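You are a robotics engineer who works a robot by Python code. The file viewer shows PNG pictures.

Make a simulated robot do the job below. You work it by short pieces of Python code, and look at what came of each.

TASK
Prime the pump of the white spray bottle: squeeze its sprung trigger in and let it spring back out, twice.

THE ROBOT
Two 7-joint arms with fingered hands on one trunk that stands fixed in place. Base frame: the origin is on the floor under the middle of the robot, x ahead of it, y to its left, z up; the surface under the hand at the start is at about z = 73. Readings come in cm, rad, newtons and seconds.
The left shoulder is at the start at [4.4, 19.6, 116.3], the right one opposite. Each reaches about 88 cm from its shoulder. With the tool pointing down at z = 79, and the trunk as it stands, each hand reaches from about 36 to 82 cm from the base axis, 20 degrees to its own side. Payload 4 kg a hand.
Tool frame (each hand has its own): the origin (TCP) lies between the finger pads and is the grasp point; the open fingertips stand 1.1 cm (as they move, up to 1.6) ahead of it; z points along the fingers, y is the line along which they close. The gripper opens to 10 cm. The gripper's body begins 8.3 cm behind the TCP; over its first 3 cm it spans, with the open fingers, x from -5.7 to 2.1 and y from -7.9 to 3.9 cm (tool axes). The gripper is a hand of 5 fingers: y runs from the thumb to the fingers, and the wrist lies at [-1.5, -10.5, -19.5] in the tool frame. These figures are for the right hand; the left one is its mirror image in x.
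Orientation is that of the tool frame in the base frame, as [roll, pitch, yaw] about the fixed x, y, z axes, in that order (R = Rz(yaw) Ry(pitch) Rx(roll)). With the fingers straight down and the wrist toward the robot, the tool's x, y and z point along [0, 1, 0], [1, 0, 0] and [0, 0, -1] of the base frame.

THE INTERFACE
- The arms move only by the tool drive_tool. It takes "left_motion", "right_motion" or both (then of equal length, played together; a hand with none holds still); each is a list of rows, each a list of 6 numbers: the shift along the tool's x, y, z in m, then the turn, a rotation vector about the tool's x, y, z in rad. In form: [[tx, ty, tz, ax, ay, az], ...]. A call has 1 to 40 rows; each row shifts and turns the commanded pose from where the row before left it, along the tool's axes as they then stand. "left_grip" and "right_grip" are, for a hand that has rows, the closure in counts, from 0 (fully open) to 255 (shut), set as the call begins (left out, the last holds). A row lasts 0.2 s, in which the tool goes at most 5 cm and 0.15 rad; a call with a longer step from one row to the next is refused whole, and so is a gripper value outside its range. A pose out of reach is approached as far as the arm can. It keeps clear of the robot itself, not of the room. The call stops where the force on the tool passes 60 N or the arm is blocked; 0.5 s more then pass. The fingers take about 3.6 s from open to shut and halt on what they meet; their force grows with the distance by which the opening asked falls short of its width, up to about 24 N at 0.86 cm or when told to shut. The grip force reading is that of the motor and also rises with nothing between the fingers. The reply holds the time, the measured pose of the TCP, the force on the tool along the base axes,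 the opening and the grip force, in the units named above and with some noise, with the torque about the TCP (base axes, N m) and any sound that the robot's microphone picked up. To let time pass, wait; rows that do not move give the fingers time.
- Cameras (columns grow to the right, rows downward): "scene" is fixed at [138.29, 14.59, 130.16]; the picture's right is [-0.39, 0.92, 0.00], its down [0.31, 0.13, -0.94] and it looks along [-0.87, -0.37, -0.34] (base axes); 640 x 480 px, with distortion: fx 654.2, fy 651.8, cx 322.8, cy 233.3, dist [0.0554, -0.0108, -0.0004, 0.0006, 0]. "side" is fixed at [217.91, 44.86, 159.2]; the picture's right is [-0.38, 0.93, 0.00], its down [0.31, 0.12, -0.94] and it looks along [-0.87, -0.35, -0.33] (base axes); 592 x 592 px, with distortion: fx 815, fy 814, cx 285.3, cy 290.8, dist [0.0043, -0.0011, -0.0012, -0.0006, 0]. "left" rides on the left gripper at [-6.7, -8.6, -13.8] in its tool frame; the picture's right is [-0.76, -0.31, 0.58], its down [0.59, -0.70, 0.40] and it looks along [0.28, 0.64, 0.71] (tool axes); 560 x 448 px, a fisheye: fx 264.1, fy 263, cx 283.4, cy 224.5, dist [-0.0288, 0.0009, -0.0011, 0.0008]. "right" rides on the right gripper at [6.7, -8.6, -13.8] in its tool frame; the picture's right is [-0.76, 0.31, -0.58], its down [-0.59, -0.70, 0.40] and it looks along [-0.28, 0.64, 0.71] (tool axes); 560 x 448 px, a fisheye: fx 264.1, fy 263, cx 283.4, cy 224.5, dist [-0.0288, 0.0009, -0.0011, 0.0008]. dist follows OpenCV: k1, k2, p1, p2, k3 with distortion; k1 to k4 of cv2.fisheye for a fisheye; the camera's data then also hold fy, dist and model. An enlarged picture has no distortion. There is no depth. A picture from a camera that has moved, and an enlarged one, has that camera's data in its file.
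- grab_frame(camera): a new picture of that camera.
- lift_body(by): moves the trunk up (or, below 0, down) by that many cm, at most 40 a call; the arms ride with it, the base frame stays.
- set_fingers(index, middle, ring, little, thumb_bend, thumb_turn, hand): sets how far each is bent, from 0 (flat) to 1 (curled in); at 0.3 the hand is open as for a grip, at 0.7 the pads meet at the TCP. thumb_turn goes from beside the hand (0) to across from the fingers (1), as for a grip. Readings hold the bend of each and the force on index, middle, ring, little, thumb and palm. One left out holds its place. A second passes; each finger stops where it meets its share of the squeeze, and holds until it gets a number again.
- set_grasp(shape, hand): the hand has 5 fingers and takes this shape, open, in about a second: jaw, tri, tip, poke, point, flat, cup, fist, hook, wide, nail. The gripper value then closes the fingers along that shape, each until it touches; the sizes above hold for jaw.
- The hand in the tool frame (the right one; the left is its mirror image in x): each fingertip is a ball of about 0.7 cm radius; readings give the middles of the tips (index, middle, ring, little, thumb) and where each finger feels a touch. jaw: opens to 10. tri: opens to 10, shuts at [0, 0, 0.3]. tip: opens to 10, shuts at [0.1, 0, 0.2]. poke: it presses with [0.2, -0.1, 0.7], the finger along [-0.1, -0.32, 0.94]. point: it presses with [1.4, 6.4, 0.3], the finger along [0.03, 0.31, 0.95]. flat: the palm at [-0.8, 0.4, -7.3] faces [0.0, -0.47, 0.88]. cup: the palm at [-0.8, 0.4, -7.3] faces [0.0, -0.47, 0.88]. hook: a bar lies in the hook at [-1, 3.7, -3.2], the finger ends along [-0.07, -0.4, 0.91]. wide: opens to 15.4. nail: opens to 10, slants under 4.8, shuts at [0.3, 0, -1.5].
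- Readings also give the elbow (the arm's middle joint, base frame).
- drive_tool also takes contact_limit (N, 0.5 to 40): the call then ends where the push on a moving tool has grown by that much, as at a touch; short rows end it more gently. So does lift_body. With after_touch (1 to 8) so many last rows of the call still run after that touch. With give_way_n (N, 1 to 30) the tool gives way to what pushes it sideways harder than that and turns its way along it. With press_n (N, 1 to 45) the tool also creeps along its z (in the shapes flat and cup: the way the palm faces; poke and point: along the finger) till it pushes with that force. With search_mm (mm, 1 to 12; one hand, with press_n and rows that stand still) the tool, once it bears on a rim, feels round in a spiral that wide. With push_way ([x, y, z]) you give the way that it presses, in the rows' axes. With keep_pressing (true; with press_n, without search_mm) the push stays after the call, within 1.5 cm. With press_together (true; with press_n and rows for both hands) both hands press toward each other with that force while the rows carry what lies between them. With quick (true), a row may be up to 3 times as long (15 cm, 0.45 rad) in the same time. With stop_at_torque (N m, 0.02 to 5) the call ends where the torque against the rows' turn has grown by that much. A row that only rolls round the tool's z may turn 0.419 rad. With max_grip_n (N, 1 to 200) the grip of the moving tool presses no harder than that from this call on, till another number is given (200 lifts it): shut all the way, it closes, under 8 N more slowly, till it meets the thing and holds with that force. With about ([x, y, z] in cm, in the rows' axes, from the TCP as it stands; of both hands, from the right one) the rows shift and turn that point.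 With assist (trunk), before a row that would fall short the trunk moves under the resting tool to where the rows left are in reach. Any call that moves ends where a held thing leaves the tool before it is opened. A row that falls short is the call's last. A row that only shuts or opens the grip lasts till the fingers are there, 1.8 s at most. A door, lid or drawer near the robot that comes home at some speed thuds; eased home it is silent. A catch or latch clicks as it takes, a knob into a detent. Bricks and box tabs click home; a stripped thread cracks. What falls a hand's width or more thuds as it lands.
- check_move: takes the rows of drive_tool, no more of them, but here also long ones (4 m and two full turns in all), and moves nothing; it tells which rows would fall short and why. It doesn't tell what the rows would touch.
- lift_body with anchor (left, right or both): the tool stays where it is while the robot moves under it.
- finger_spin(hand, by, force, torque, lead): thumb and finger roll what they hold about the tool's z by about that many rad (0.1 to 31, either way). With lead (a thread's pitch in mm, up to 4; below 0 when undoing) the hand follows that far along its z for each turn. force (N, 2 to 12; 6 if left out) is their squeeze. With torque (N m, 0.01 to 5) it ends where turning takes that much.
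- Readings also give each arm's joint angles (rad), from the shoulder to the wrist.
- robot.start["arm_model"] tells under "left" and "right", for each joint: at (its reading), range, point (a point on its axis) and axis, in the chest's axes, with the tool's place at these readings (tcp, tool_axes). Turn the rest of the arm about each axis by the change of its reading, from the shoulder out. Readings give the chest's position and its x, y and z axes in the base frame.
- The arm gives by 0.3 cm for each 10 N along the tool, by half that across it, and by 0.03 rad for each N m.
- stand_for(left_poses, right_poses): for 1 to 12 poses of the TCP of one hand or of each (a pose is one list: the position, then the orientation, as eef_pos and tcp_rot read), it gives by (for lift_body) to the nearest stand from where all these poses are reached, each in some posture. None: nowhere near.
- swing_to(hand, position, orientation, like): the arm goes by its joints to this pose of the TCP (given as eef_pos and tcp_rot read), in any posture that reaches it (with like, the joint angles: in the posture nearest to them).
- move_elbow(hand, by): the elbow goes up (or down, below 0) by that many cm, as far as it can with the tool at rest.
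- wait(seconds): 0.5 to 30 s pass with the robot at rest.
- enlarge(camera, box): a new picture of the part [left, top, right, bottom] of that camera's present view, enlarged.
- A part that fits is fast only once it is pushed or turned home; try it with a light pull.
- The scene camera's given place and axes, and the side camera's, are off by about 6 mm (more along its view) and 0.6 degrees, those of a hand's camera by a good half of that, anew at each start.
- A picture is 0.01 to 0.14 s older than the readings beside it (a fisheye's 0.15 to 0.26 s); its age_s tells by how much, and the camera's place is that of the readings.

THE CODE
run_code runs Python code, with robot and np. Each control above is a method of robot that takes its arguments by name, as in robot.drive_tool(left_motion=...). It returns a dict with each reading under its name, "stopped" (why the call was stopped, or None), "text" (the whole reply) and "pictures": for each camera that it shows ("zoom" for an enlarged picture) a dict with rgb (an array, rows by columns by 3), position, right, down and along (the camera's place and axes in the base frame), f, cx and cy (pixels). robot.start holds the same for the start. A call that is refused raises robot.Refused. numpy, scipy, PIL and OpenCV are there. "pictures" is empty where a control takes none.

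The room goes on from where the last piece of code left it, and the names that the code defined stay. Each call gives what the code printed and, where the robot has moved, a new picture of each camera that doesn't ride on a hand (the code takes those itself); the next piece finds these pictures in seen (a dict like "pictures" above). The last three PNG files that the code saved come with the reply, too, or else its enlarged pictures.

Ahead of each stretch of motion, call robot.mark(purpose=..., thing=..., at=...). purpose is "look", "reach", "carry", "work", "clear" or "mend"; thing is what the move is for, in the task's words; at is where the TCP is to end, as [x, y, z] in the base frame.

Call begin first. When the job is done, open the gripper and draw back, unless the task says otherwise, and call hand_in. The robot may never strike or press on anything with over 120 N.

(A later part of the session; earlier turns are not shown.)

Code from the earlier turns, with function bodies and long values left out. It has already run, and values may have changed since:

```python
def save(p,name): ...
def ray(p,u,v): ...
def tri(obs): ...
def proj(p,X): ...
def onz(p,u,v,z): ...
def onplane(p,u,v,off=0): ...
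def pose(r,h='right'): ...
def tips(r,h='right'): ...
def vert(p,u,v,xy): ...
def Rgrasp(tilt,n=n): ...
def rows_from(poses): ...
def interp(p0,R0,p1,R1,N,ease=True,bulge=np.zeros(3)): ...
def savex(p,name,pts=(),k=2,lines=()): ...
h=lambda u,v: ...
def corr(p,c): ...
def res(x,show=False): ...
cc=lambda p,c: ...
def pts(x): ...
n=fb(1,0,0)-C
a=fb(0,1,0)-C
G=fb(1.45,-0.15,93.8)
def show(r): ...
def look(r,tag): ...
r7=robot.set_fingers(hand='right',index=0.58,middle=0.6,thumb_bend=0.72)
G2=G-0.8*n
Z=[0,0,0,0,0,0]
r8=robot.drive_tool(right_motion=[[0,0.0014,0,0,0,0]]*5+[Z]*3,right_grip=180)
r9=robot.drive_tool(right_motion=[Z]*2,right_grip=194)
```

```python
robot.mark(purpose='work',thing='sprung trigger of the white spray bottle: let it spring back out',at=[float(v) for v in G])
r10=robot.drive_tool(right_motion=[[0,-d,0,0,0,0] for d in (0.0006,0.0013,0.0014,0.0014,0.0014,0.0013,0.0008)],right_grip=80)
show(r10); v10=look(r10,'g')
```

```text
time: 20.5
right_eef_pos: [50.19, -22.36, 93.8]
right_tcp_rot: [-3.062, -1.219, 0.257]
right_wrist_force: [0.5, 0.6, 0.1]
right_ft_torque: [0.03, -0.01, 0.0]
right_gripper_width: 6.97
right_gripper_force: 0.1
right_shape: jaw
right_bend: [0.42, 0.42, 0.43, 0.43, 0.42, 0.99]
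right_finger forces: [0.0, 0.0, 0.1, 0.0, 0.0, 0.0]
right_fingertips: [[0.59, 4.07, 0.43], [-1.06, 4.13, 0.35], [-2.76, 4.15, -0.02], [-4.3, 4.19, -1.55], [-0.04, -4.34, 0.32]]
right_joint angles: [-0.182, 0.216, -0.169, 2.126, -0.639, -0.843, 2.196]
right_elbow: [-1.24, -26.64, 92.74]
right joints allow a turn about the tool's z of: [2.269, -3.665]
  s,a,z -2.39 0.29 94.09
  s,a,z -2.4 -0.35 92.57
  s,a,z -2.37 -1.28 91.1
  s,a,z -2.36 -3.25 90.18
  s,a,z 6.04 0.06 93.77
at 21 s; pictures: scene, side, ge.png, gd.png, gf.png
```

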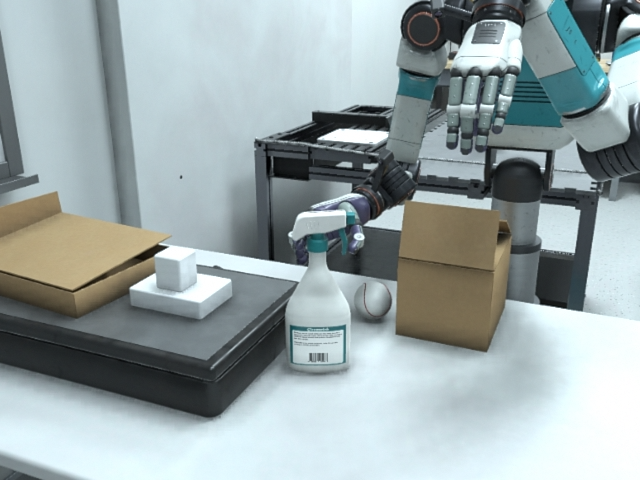

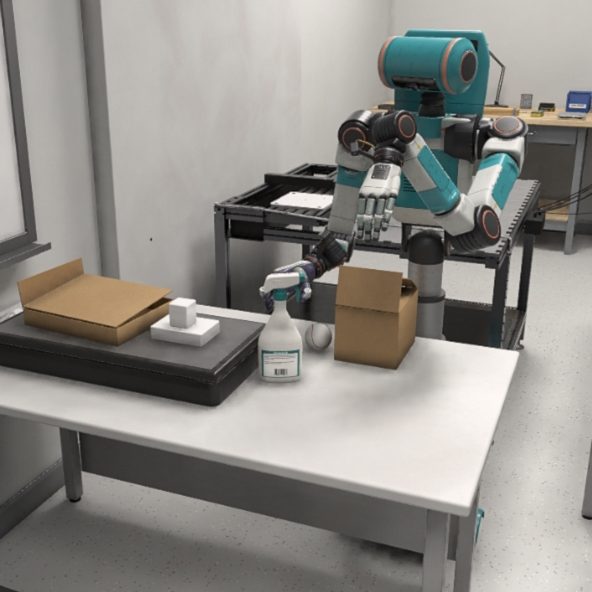

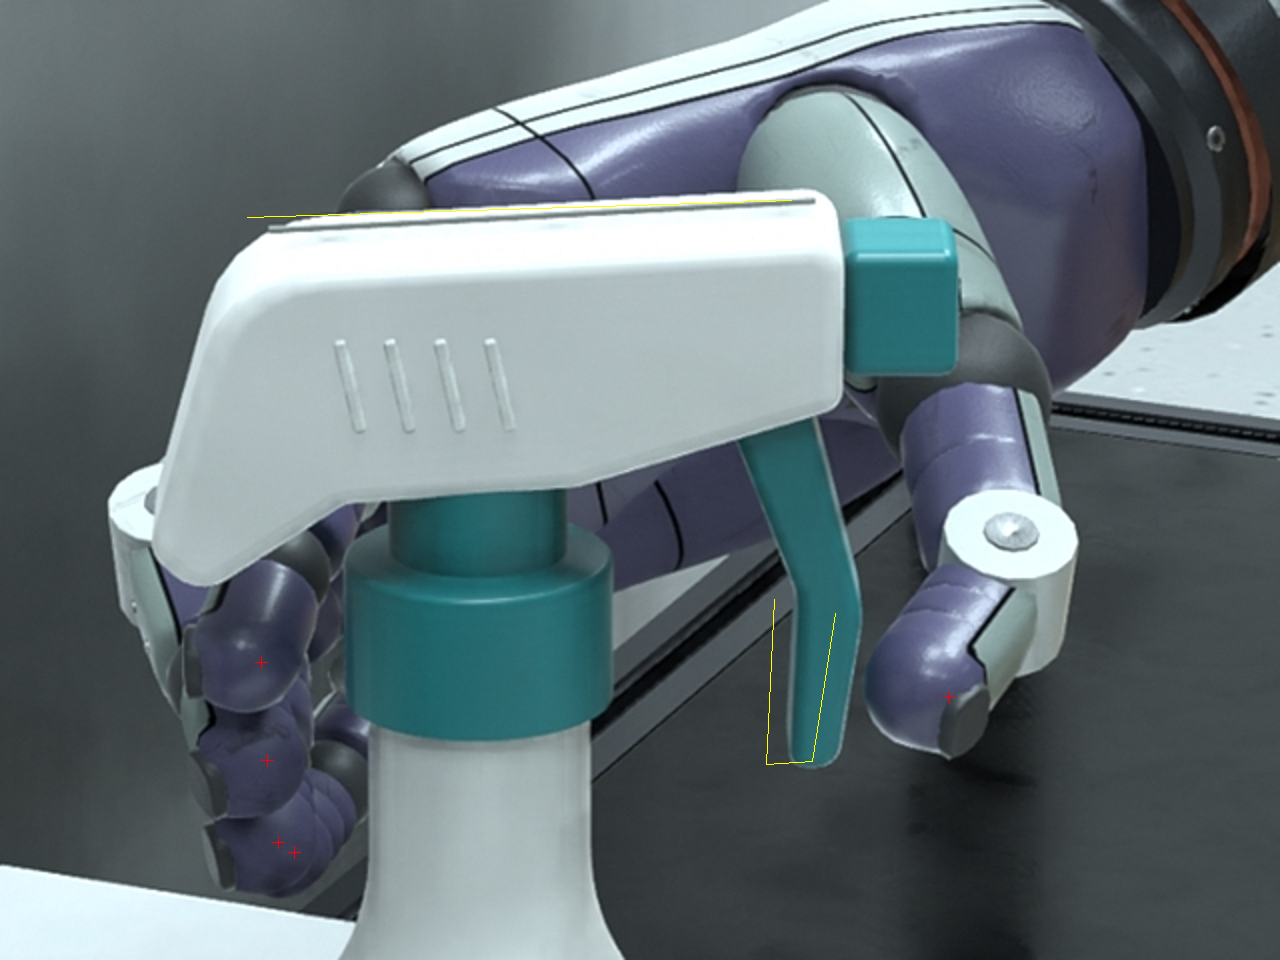

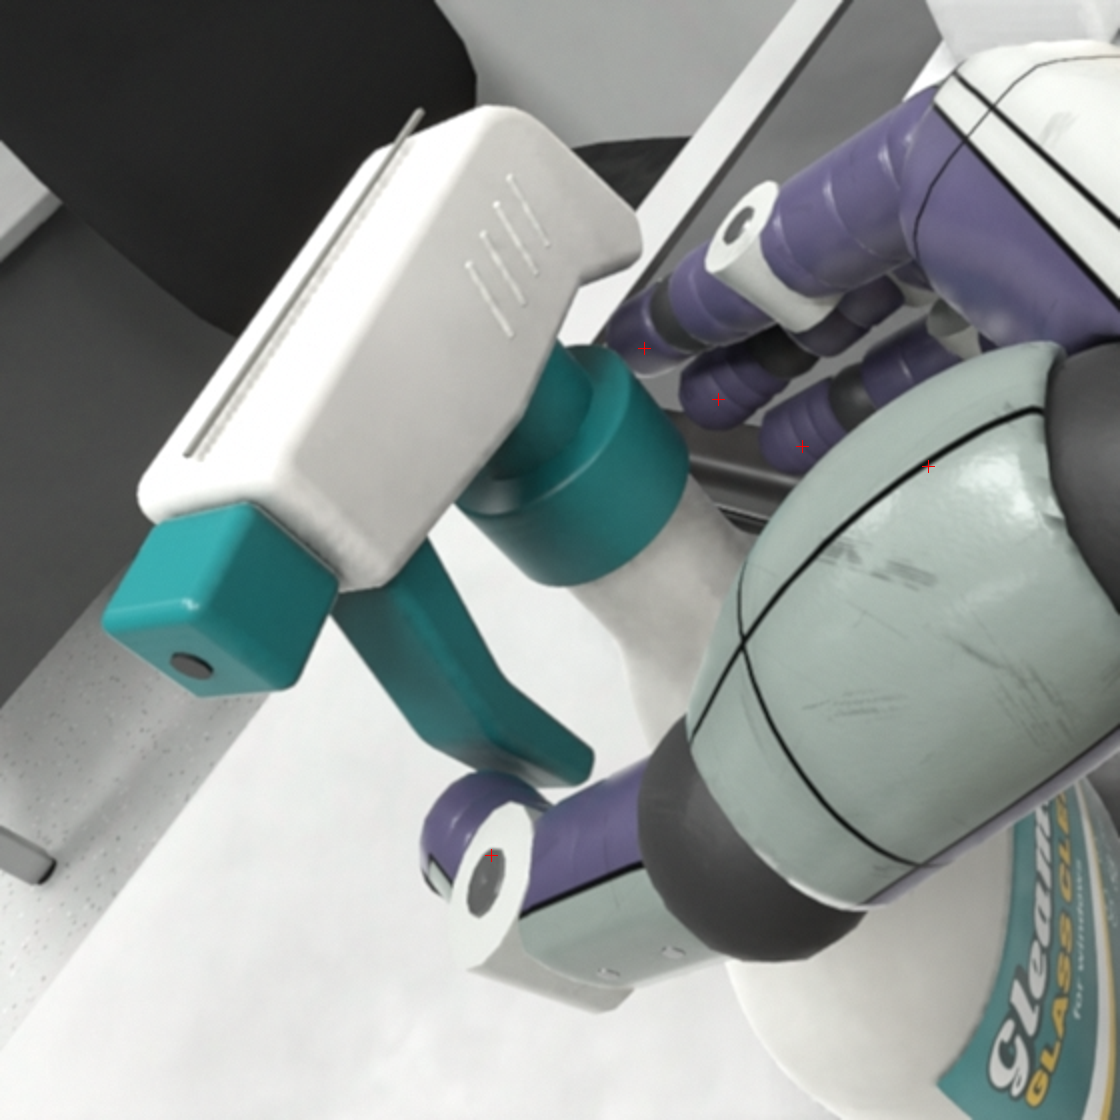

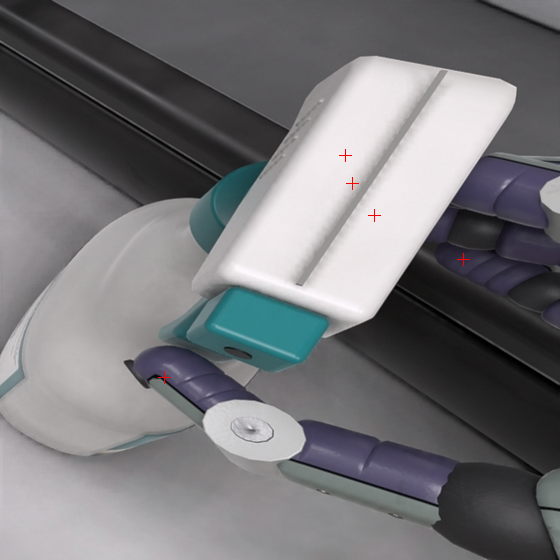

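```python
robot.mark(purpose='work',thing='sprung trigger of the white spray bottle: second squeeze',at=[float(v) for v in G2+0.2*a])
rows=[[0.0007,0,0.0019,0.033,0,-0.012]]+[[0,d,0,0,0,0] for d in (0.0010,0.0014,0.0015,0.0015,0.0014,0.0010)]+[Z]*2
r11=robot.drive_tool(right_motion=rows,right_grip=186)
show(r11); v11=look(r11,'h')
```

```text
time: 22.8
right_eef_pos: [50.61, -23.22, 93.83]
right_tcp_rot: [-3.081, -1.221, 0.311]
right_wrist_force: [-0.8, 0.8, 0.6]
right_mean force: [-0.4, 0.2, 1.32]
right_ft_torque: [-0.21, -0.08, 0.02]
right_gripper_width: 3.44
right_gripper_force: 21.1
right_shape: jaw
right_bend: [0.55, 0.57, 0.59, 0.61, 0.55, 1.0]
right_finger forces: [13.0, 4.9, 2.3, 0.0, 19.9, 0.0]
right_fingertips: [[0.59, 2.62, 0.36], [-1.08, 2.41, 0.37], [-2.61, 1.98, 0.1], [-4.28, 2.09, -1.16], [-0.13, -3.03, 0.32]]
right_touch: [[0.64, 2.26, 0.43], [-0.97, 1.92, 0.47], [-2.68, 1.64, 0.39], -, [0.17, -2.61, 0.22]]
right_joint angles: [-0.175, 0.264, -0.154, 2.115, -0.576, -0.813, 2.182]
right_elbow: [-0.77, -28.04, 92.94]
right joints allow a turn about the tool's z of: [2.269, -3.665]
heard: click
  s,a,z -1.86 0.44 94.21
  s,a,z -1.64 -0.12 92.64
  s,a,z -1.2 -0.91 91.3
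  s,a,z -1.33 -2.67 90.16
  s,a,z 3.79 0.01 93.66
at 23 s; pictures: scene, side, he.png, hd.png, hf.png
```

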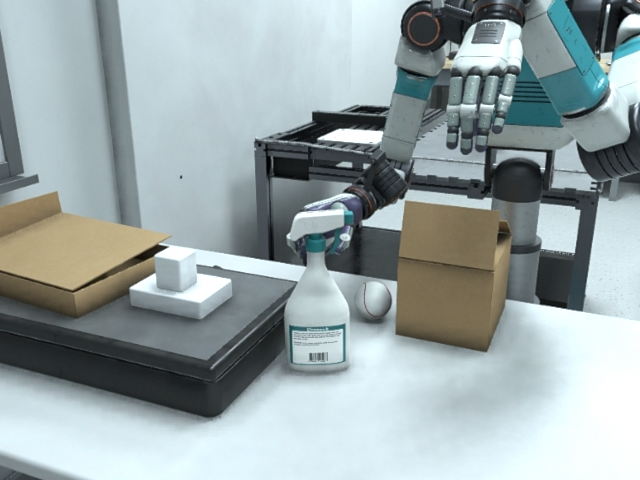

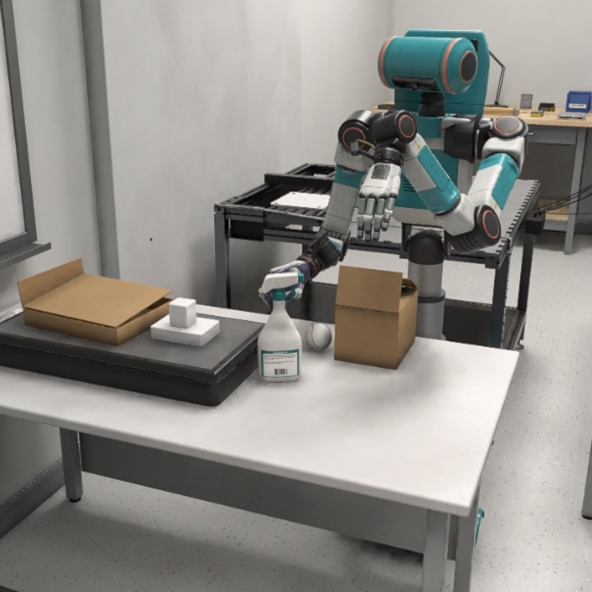

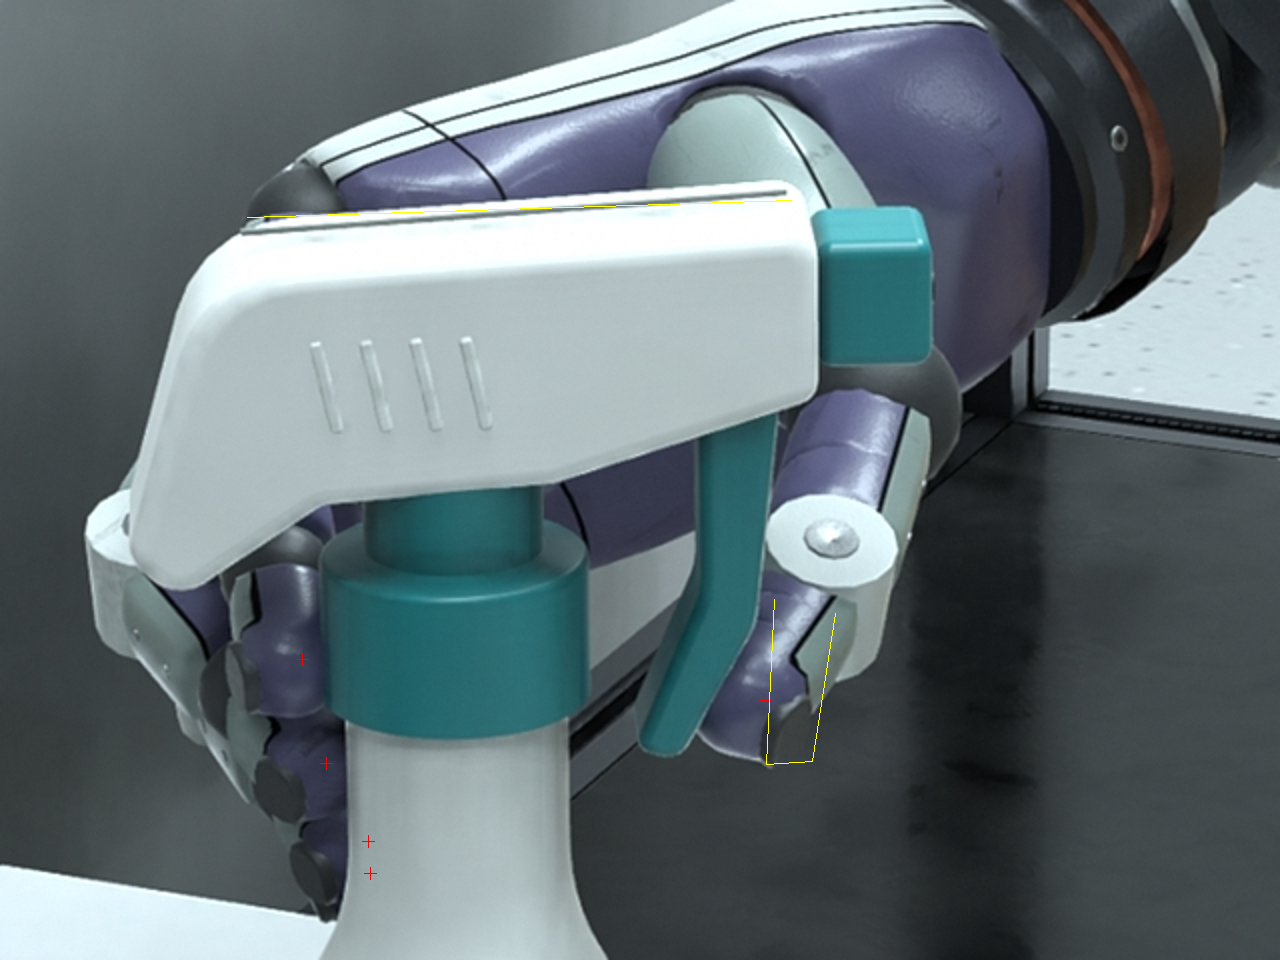

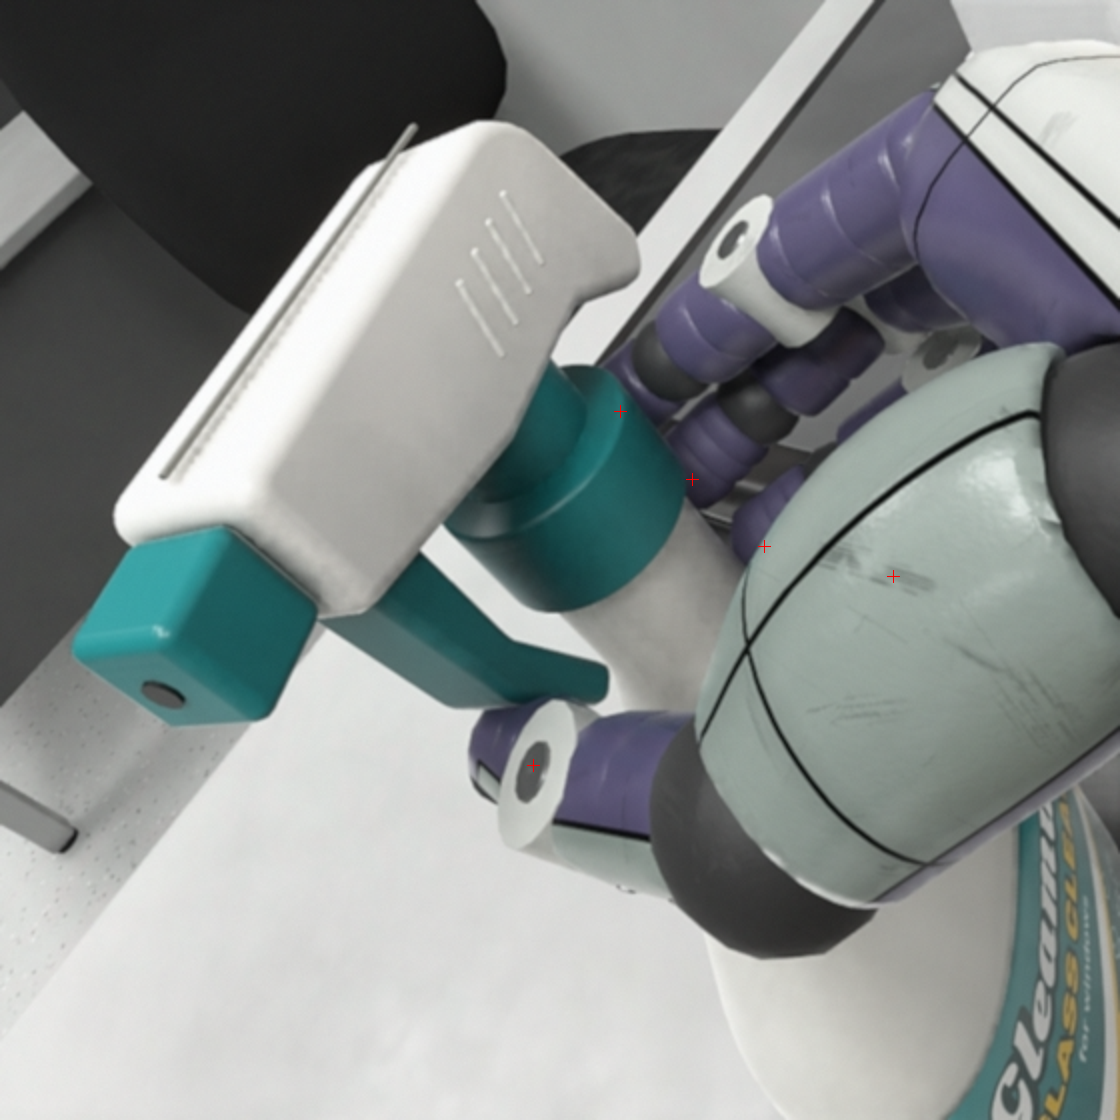

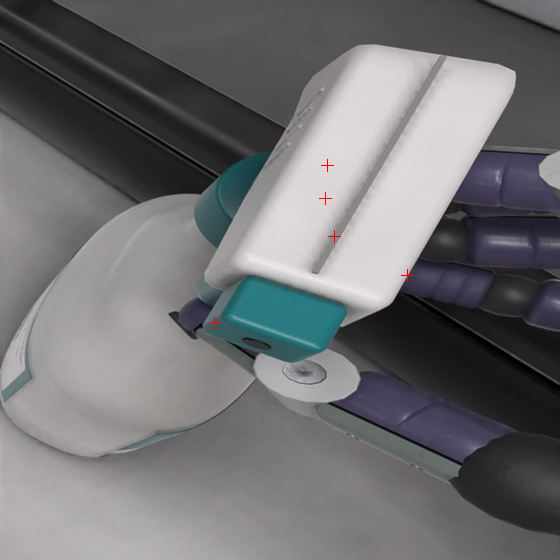

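```python
robot.mark(purpose='work',thing='sprung trigger of the white spray bottle: let it spring back out',at=[float(v) for v in G+0.2*a+0.2*n])
r12=robot.drive_tool(right_motion=[[0,-d,0,0,0,0] for d in (0.0008,0.0014,0.0016,0.0016,0.0016,0.0014,0.0008)]+[Z],right_grip=42)
show(r12); v12=look(r12,'i')
p,R=pose(r12)
a2=R[:,2]*[1,1,0]; a2/=np.linalg.norm(a2)
ds=np.array([0,0.5,1.3,2.4,3.7,5.1,6.4,7.4,8.0]); up=np.array([0,0,0.1,0.35,0.8,1.5,2.2,2.7,3.0])
out=[(p-a2*d+np.array([0,0,u]),R) for d,u in zip(ds,up)]
print(robot.check_move(right_motion=rows_from(out))['text'])
```

```text
time: 26.0
right_eef_pos: [50.36, -22.17, 93.79]
right_tcp_rot: [-3.065, -1.22, 0.293]
right_wrist_force: [-0.1, 0.0, 0.1]
right_ft_torque: [-0.01, -0.03, -0.01]
right_gripper_width: 8.48
right_gripper_force: 0.0
right_shape: jaw
right_bend: [0.37, 0.36, 0.36, 0.37, 0.36, 0.98]
right_finger forces: [0.1, 0.0, 0.1, 0.1, 0.0, 0.0]
right_fingertips: [[0.56, 4.81, 0.13], [-1.06, 4.9, 0.46], [-2.82, 4.98, 0.03], [-4.29, 4.75, -1.74], [0.0, -4.98, 0.32]]
right_joint angles: [-0.18, 0.239, -0.168, 2.128, -0.595, -0.824, 2.175]
right_elbow: [-0.85, -27.14, 92.91]
right joints allow a turn about the tool's z of: [2.269, -0.698]
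  s,a,z -2.99 0.38 94.14
  s,a,z -3.04 0.13 92.51
  s,a,z -3.11 -0.87 91.0
  s,a,z -2.91 -3.05 90.23
  s,a,z 6.81 0.14 93.81
every row is in reach
right fingertips at the last pose, as now bent (base frame): [[45.0, -29.6, 97.2], [44.6, -29.7, 95.5], [43.8, -30.1, 94.0], [41.7, -30.7, 93.2], [41.4, -20.4, 96.8]]
at 26 s; pictures: scene, side, ie.png, id.png, if.png
```

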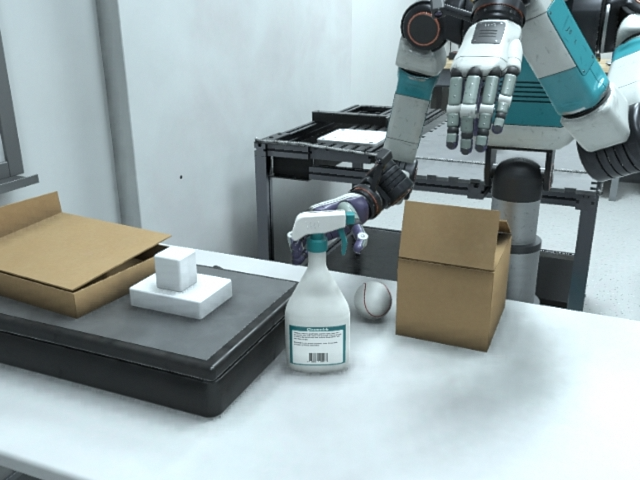

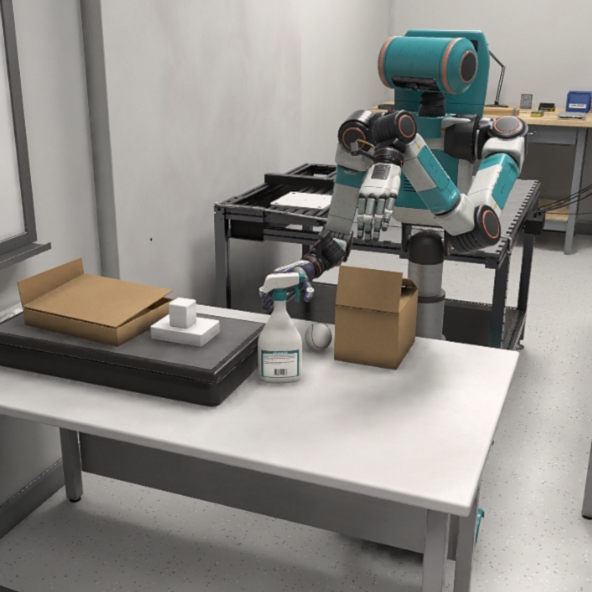

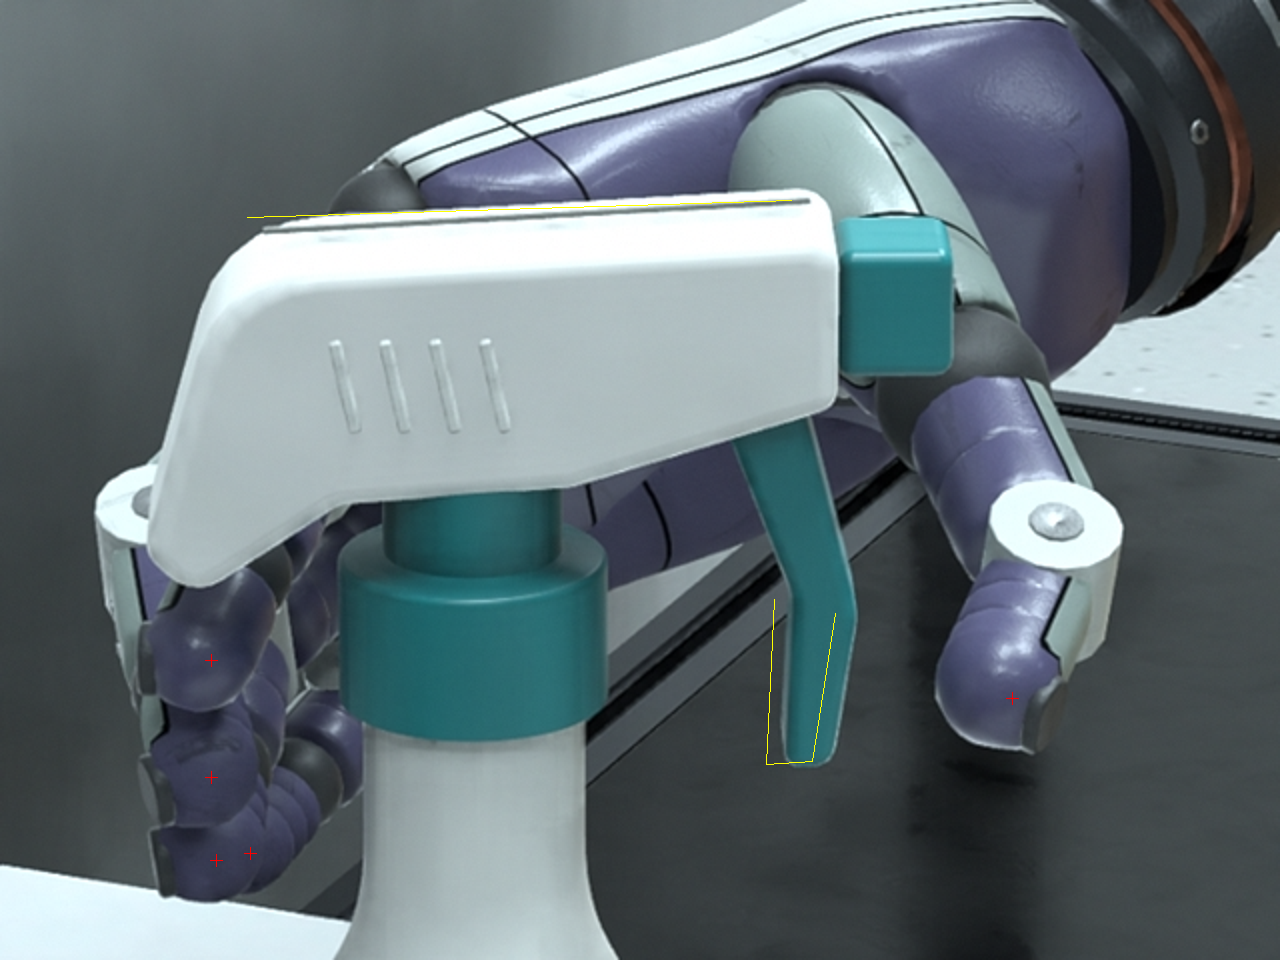

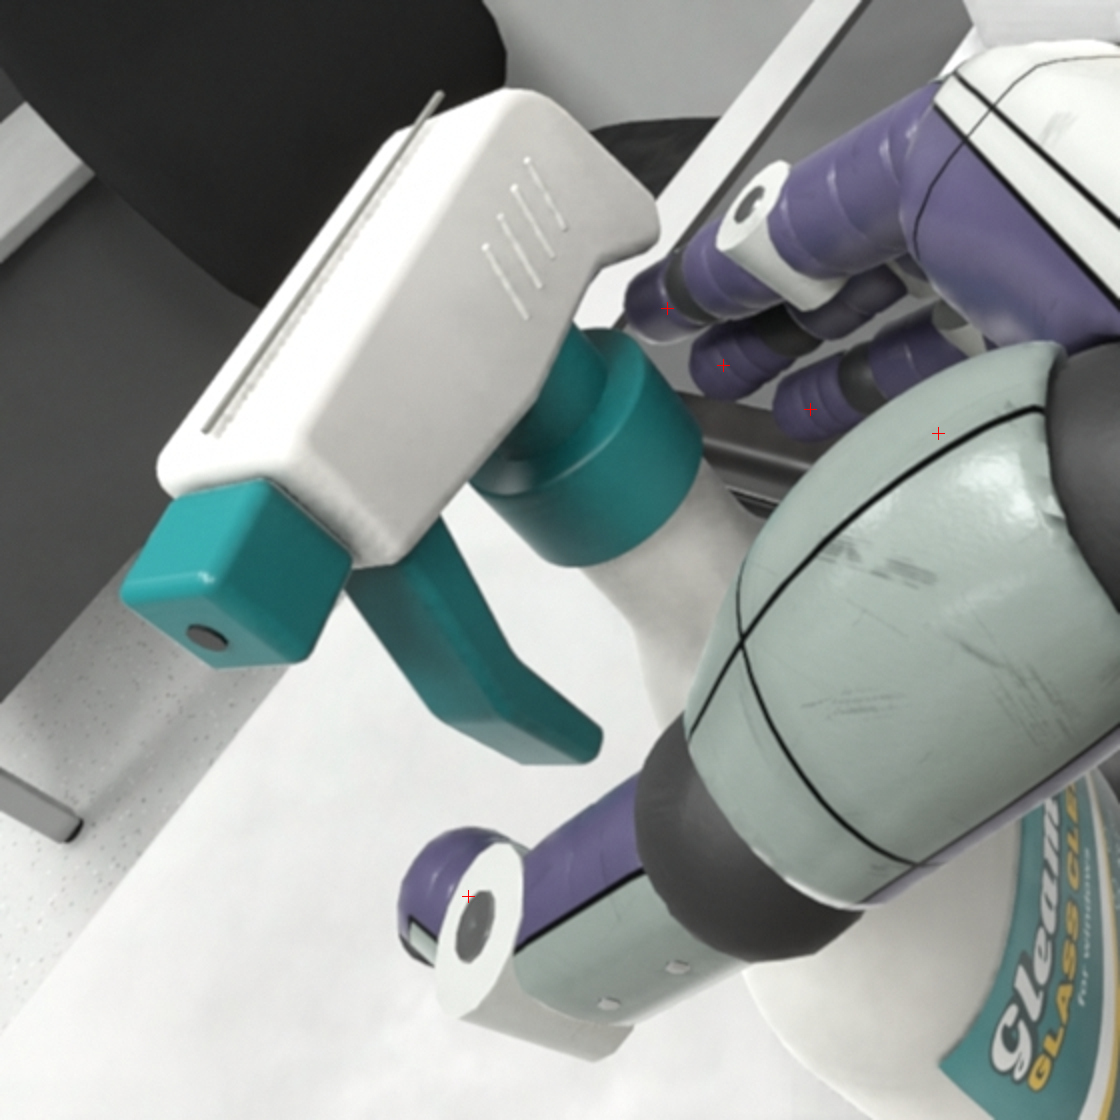

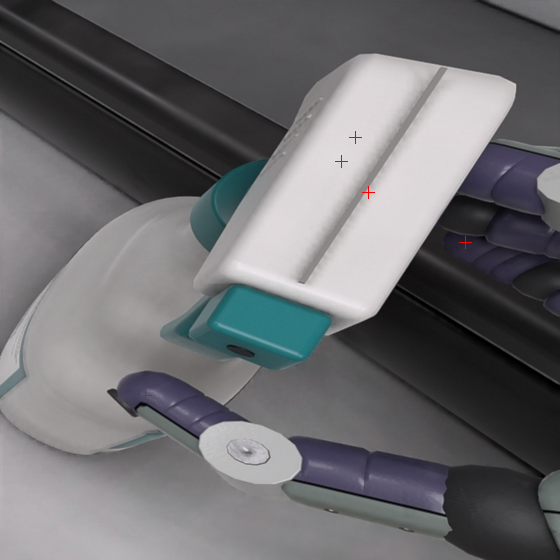

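```python
ds=np.array([0,0.6,1.7,3.2,4.9,6.6,8.0,9.1,9.8,10.2,10.4]); up=np.array([0,0,0.1,0.5,1.2,2.0,2.7,3.3,3.7,3.9,4.0]); sd_=np.array([0,0,0,0,0.4,1.4,3.0,4.8,6.4,7.5,8.0])
out=[(p-a2*d+np.array([0,-s,u]),R) for d,u,s in zip(ds,up,sd_)]
ck=robot.check_move(right_motion=rows_from(out))['text']; print(ck)
if ck.startswith('every row'):
    robot.mark(purpose='clear',thing='white spray bottle',at=[float(v) for v in out[-1][0]])
    r13=robot.drive_tool(right_motion=rows_from(out),right_grip=0); show(r13)
    save(robot.enlarge(camera='scene',box=[200,195,440,385])['pictures']['zoom'],'end.png')
    save(robot.grab_frame(camera='right')['pictures']['right'],'end_r.png')
```

```text
every row is in reach
right fingertips at the last pose, as now bent (base frame): [[42.8, -38.4, 98.1], [42.4, -38.6, 96.5], [41.6, -39.0, 95.0], [39.5, -39.6, 94.2], [39.2, -29.3, 97.8]]
time: 28.9
right_eef_pos: [40.71, -34.04, 97.75]
right_tcp_rot: [-3.065, -1.22, 0.293]
right_wrist_force: [-0.2, -0.4, 0.1]
right_ft_torque: [-0.01, 0.02, 0.0]
right_gripper_width: 9.89
right_gripper_force: 0.0
right_shape: jaw
right_bend: [0.3, 0.3, 0.3, 0.3, 0.28, 0.98]
right_finger forces: [0.0, 0.0, 0.0, 0.1, 0.1, 0.0]
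right_fingertips: [[0.62, 5.57, 0.05], [-1.19, 5.67, 0.45], [-2.88, 5.82, -0.11], [-4.3, 5.25, -2.06], [-0.02, -5.78, 0.27]]
right_joint angles: [-0.583, 0.527, 0.194, 2.368, -0.326, -0.716, 2.29]
right_elbow: [-11.39, -37.44, 100.89]
right joints allow a turn about the tool's z of: [1.92, -5.411]
  s,a,z -11.7 -12.73 98.17
  s,a,z -11.76 -12.98 96.33
  s,a,z -11.89 -14.08 94.93
  s,a,z -11.36 -16.41 94.28
  s,a,z -0.34 -13.01 97.79
at 29 s; pictures: scene, side, end.png, end_r.png
```

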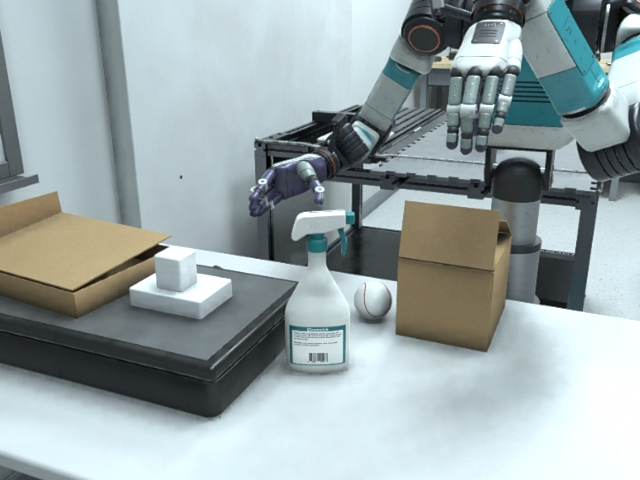

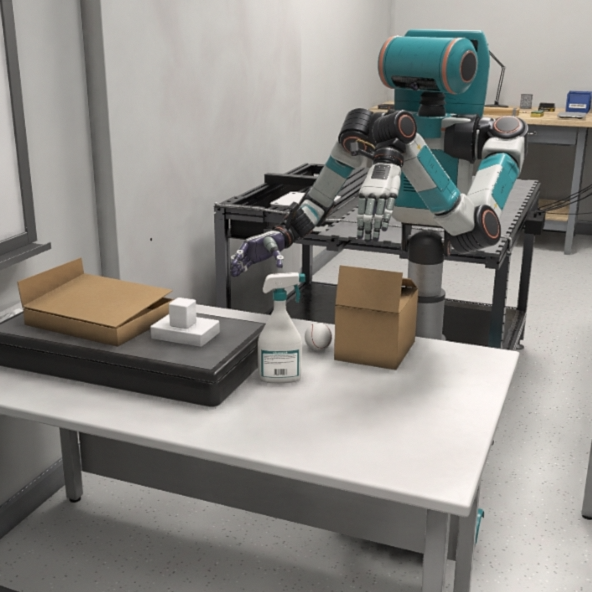

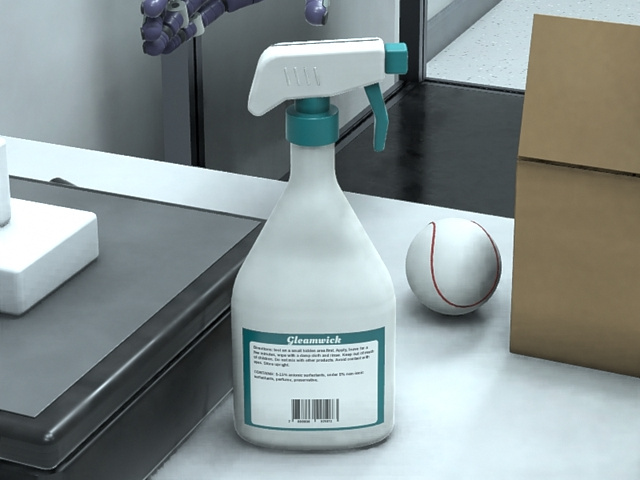

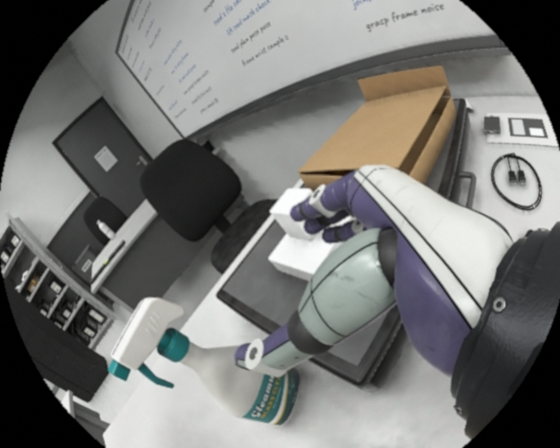

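Request:
hand_in()

```text
Handed in.
```

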